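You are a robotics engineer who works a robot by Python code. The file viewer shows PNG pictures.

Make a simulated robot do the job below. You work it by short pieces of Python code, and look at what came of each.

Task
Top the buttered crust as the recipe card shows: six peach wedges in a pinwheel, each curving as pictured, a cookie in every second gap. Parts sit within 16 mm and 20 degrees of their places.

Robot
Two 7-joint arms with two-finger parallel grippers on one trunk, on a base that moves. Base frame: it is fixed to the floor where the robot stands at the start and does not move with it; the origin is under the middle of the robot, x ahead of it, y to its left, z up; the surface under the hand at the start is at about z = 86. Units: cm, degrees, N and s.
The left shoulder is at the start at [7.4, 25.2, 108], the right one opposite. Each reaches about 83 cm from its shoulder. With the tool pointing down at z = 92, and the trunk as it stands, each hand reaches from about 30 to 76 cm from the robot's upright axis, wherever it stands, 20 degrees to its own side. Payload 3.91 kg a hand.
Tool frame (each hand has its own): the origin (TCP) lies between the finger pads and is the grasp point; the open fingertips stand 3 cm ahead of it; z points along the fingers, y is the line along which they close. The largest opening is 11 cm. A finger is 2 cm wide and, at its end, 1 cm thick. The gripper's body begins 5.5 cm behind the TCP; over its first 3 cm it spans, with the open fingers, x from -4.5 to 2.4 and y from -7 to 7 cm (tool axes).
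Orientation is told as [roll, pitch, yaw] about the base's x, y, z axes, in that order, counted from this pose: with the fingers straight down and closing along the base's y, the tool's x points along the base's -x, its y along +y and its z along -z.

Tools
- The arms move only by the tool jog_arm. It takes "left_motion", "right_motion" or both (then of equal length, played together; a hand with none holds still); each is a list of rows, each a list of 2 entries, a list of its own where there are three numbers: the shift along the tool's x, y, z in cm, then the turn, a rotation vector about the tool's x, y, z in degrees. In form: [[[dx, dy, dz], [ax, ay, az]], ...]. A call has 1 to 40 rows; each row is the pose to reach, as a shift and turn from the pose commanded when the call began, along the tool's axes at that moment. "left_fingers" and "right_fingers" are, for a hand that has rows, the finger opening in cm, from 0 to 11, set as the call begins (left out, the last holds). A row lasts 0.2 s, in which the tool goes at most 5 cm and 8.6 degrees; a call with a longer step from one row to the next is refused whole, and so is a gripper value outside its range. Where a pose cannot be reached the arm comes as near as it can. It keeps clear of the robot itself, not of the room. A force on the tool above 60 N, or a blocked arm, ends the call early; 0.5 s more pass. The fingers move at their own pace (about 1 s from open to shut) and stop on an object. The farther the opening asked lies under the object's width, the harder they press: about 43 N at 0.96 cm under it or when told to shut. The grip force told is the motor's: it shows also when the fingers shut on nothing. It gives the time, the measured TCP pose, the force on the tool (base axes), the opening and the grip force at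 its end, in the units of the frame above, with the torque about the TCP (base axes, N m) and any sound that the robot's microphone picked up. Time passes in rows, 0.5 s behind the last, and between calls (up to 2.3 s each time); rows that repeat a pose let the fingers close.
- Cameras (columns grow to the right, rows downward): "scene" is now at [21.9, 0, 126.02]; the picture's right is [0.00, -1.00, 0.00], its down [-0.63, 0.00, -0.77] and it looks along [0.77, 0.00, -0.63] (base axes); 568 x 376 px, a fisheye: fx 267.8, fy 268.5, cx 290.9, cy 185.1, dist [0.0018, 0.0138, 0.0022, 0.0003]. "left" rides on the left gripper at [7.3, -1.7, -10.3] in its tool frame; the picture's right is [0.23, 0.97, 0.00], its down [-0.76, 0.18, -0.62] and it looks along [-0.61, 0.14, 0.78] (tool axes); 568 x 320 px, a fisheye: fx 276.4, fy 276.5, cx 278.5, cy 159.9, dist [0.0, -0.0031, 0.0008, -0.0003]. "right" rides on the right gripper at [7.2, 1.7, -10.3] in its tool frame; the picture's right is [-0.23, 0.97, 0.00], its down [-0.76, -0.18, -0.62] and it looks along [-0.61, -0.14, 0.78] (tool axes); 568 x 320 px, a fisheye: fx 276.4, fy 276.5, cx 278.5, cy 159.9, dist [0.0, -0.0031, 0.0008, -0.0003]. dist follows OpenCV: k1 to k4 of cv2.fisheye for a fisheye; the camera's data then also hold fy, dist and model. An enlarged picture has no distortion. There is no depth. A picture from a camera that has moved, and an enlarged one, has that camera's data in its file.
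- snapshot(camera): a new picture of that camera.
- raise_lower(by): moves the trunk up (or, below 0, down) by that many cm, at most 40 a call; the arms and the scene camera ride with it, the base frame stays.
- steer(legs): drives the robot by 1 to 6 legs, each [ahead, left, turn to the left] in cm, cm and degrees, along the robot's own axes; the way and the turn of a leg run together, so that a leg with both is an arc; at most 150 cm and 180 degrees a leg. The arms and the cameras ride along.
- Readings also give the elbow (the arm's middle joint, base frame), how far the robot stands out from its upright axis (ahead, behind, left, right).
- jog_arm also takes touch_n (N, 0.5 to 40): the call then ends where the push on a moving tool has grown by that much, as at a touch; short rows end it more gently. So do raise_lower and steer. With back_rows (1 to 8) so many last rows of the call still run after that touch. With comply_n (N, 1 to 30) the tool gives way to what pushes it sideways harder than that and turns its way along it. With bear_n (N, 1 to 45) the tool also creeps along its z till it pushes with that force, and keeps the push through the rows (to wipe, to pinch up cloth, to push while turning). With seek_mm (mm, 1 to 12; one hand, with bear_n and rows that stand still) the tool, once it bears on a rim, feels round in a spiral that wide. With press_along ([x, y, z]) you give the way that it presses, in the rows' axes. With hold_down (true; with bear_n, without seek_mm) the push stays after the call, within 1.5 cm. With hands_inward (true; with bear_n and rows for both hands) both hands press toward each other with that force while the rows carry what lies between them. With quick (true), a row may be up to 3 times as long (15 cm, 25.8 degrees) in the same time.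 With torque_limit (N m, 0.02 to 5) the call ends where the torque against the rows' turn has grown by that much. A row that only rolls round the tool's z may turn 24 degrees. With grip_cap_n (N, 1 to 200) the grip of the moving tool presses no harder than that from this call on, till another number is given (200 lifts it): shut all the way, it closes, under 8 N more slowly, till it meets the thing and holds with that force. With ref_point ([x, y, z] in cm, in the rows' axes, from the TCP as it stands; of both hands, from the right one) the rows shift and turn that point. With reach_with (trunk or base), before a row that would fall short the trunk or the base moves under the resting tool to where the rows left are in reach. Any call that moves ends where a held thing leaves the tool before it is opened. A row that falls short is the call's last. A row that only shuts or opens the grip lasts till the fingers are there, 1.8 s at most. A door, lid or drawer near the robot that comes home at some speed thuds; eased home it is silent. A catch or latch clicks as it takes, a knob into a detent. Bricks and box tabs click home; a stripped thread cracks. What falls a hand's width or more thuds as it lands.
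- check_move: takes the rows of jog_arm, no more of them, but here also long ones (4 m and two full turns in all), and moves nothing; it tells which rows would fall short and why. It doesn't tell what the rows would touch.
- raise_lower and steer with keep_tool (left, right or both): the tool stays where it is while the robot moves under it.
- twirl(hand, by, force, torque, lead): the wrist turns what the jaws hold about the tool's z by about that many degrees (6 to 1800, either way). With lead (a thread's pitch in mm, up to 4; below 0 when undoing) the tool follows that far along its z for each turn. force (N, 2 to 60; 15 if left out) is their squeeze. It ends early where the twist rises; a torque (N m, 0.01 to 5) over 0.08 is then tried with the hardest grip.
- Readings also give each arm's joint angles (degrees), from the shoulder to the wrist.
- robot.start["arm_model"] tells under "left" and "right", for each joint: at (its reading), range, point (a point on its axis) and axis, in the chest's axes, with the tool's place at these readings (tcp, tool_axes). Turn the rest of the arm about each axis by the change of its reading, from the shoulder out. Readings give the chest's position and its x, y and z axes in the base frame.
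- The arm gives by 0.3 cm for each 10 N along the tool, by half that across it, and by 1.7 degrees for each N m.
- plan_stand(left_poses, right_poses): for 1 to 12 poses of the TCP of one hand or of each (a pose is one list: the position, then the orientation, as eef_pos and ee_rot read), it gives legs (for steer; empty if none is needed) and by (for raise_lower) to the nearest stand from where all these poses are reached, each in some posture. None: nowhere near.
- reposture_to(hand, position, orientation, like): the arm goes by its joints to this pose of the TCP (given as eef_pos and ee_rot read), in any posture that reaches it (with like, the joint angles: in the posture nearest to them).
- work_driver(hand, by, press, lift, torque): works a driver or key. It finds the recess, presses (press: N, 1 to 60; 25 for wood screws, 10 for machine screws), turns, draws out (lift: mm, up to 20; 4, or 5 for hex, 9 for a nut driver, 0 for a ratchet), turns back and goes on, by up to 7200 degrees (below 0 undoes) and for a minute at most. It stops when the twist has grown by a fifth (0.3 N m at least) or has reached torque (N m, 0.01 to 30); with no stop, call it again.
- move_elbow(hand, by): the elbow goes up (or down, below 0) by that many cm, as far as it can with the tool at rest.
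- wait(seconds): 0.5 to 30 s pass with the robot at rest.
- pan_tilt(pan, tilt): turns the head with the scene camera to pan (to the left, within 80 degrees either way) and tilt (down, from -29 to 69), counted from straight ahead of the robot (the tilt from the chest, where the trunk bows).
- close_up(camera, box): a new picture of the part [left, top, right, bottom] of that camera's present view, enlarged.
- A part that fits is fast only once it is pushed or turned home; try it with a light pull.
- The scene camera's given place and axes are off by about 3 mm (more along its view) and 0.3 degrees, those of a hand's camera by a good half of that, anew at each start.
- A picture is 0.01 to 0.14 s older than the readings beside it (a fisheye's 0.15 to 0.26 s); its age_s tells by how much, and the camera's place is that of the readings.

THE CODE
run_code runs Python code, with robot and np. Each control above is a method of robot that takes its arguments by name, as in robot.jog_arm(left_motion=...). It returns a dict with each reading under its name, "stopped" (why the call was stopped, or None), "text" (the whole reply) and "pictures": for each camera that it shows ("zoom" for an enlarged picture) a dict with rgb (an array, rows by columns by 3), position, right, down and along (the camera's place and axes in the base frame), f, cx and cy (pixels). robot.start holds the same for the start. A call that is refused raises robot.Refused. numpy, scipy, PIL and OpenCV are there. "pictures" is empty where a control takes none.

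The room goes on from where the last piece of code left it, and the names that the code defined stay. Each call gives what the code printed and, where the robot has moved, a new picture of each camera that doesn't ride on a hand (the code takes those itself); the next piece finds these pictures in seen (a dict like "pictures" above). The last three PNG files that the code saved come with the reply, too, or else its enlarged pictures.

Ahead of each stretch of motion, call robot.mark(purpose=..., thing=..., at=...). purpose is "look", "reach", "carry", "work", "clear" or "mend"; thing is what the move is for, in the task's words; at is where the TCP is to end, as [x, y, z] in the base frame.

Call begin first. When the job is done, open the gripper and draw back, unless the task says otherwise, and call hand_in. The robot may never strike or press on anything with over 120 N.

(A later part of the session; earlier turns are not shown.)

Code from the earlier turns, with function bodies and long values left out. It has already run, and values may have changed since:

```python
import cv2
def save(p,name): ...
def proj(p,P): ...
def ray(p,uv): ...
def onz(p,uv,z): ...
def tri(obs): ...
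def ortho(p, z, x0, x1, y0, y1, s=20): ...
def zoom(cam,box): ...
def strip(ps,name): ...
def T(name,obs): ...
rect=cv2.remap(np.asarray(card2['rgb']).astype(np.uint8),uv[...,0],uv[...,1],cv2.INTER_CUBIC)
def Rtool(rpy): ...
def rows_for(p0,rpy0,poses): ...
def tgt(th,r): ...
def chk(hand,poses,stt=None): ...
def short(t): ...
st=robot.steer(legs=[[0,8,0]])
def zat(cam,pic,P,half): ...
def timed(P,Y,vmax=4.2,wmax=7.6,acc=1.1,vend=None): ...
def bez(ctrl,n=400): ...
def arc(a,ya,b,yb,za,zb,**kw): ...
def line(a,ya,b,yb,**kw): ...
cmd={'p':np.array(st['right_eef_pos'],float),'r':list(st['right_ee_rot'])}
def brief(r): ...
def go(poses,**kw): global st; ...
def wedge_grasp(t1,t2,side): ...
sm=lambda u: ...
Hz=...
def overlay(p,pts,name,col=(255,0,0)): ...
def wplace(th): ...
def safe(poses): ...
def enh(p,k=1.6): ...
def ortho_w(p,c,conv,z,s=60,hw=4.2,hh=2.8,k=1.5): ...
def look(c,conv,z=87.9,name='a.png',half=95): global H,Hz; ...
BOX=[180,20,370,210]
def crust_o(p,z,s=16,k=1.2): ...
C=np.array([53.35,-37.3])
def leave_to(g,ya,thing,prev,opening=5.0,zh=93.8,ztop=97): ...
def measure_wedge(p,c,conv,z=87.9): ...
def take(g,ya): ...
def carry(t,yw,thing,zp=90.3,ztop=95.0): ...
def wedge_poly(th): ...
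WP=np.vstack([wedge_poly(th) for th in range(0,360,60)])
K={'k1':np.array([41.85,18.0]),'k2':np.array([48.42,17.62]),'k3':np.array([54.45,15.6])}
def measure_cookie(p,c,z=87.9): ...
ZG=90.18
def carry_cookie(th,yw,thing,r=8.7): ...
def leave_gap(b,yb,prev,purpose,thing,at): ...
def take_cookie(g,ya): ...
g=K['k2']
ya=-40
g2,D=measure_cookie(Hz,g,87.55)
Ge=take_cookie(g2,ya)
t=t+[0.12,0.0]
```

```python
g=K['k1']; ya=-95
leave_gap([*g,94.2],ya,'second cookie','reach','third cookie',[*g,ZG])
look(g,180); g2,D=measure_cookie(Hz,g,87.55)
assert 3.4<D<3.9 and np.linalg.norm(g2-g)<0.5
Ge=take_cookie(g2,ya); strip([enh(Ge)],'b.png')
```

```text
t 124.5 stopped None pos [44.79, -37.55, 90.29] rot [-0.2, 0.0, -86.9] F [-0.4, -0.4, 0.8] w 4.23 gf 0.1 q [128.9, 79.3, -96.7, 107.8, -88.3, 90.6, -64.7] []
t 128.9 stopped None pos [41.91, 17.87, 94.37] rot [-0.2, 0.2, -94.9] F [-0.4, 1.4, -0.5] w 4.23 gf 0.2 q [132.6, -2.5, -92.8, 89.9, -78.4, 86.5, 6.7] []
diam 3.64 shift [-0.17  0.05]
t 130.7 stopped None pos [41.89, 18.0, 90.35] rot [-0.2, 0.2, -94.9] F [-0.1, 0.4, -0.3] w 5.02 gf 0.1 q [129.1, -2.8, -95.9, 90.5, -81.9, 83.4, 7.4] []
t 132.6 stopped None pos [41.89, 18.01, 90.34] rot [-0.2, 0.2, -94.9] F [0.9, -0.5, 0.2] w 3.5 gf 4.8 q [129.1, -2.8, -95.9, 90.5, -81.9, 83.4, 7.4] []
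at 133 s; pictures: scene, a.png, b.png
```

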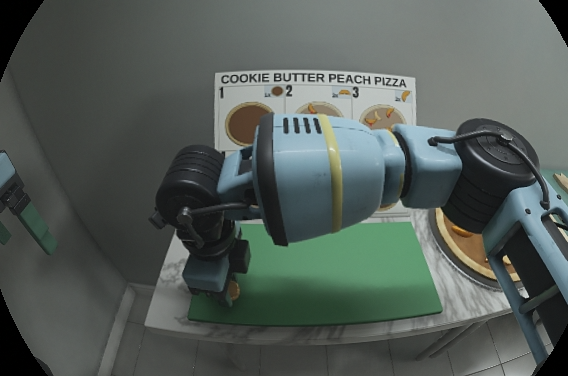

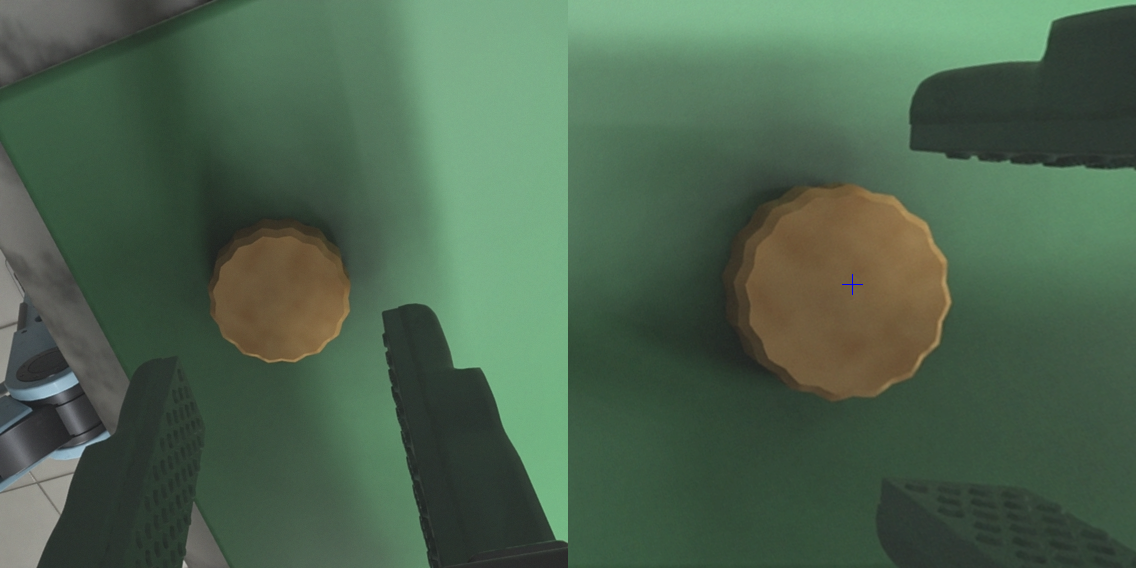

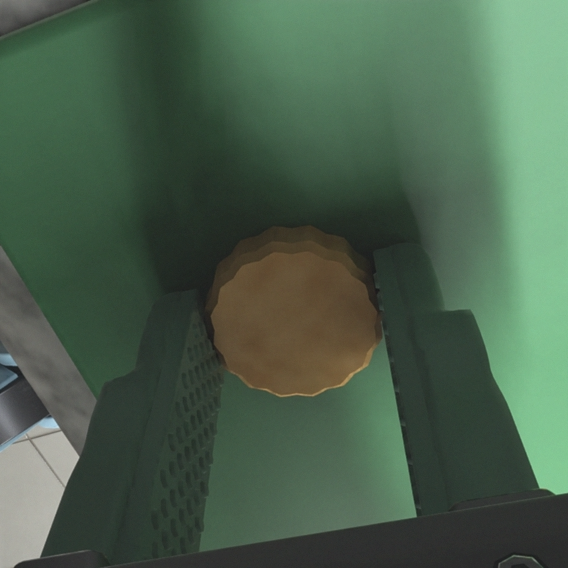

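```python
t=carry_cookie(32,-147,'third cookie',r=8.65)
```

```text
t 138.7 stopped None pos [57.89, -44.63, 92.18] rot [0.1, -0.3, -147.0] F [0.2, -0.7, -0.1] w 3.53 gf 5.8 q [129.7, 58.6, -99.7, 63.9, -85.1, 90.2, -28.0] []
at 139 s; pictures: scene, a.png
```

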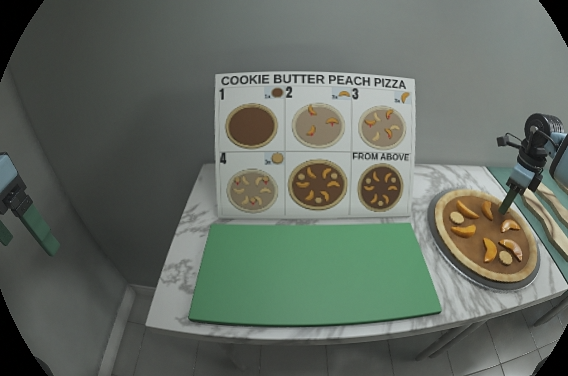

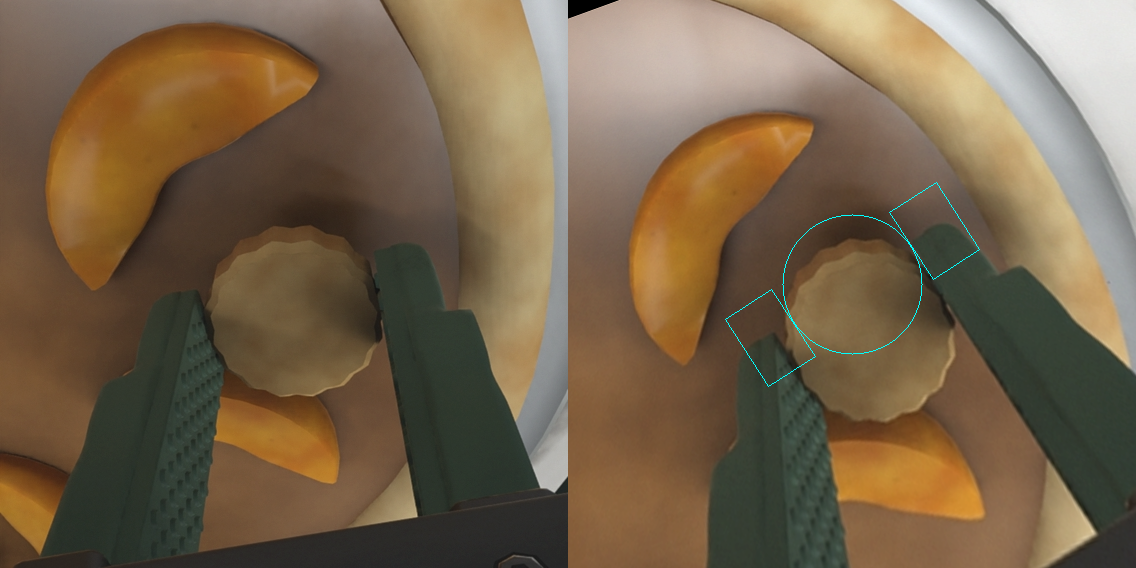

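```python
t=tgt(32,8.8)
go(line(cmd['p'],cmd['r'][2],[*t,90.33],cmd['r'][2],vmax=0.5,acc=0.3),touch_n=3)
assert st['right_eef_pos'][2]<90.7
leave_gap([46,-46,106],cmd['r'][2],'third cookie','clear','topped crust',[46,-46,106])
Sx=zoom('scene',[425,178,545,298])
s=24; o=np.ascontiguousarray(np.clip(ortho(Sx,87.95,37,70,-54,-21,s)*1.2,0,255).astype(np.uint8))
px=lambda q:(int(round((-21-q[1])*s)),int(round((70-q[0])*s)))
for q in WP[::2]: cv2.circle(o,px(q),1,(0,255,255),-1)
for th in (32,152,272): cv2.circle(o,px(tgt(th,8.9)),int(1.75*s),(0,255,255),1)
k=s/18.3; M=np.array([[k,0,px(C)[0]-378.5*k],[0,k,px(C)[1]-436.5*k]])
strip([o,cv2.warpAffine(rect,M,o.shape[1::-1])],'a.png'); save(Sx,'b.png')
save(robot.snapshot(camera='right')['pictures']['right'],'c.png')
```

```text
t 140.4 stopped None pos [58.08, -44.62, 90.41] rot [0.1, -0.3, -147.0] F [-0.7, -0.8, -0.8] w 3.53 gf 5.2 q [127.6, 58.3, -99.7, 63.3, -85.2, 88.2, -28.4] []
t 141.0 stopped None pos [58.08, -44.64, 90.41] rot [-0.4, 0.0, -147.0] F [0.1, 0.2, -0.2] w 4.27 gf 0.0 q [127.4, 58.3, -99.6, 62.9, -84.8, 88.2, -28.8] []
t 143.5 stopped None pos [46.16, -46.03, 106.08] rot [-0.2, 0.1, -147.1] F [0.0, -0.1, -0.5] w 4.27 gf 0.0 q [144.7, 75.1, -90.8, 85.8, -85.1, 112.5, -21.3] []
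at 144 s; pictures: scene, a.png, b.png, c.png
```

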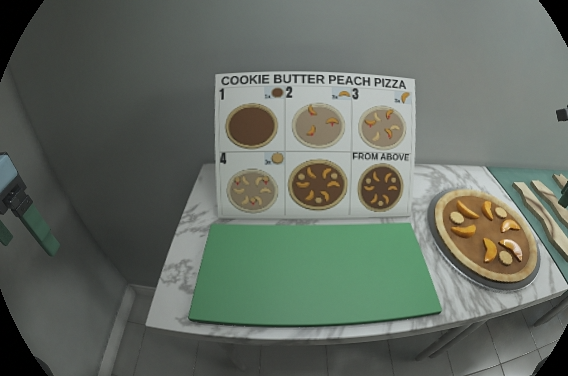

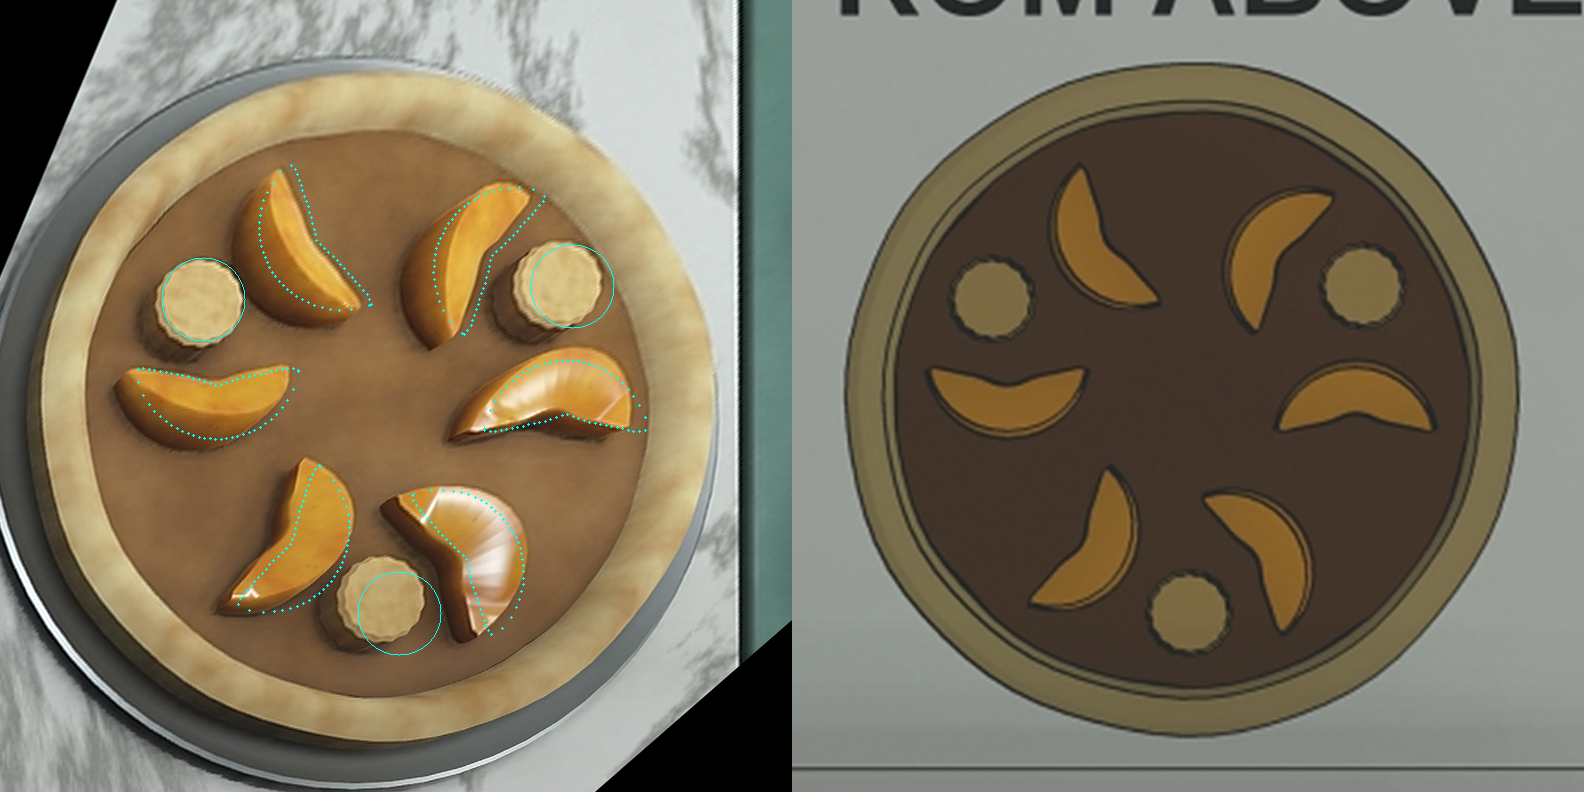

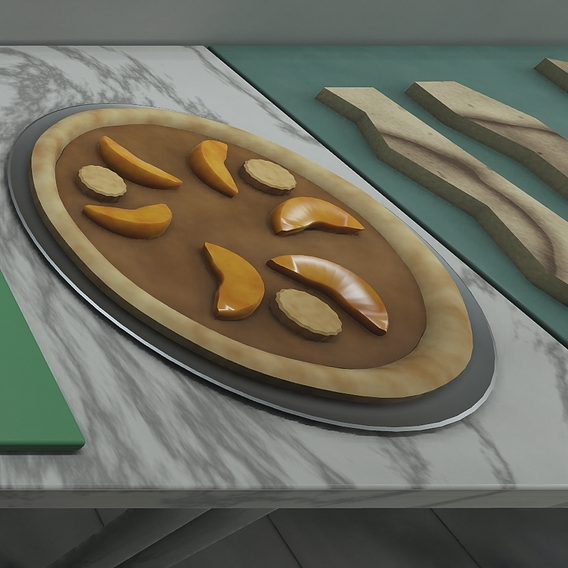

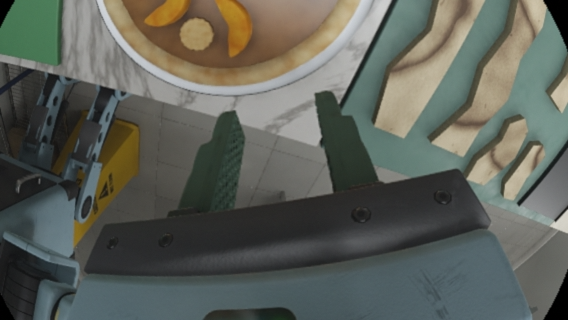

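Request:
hand_in()

```text
Handed in.
```

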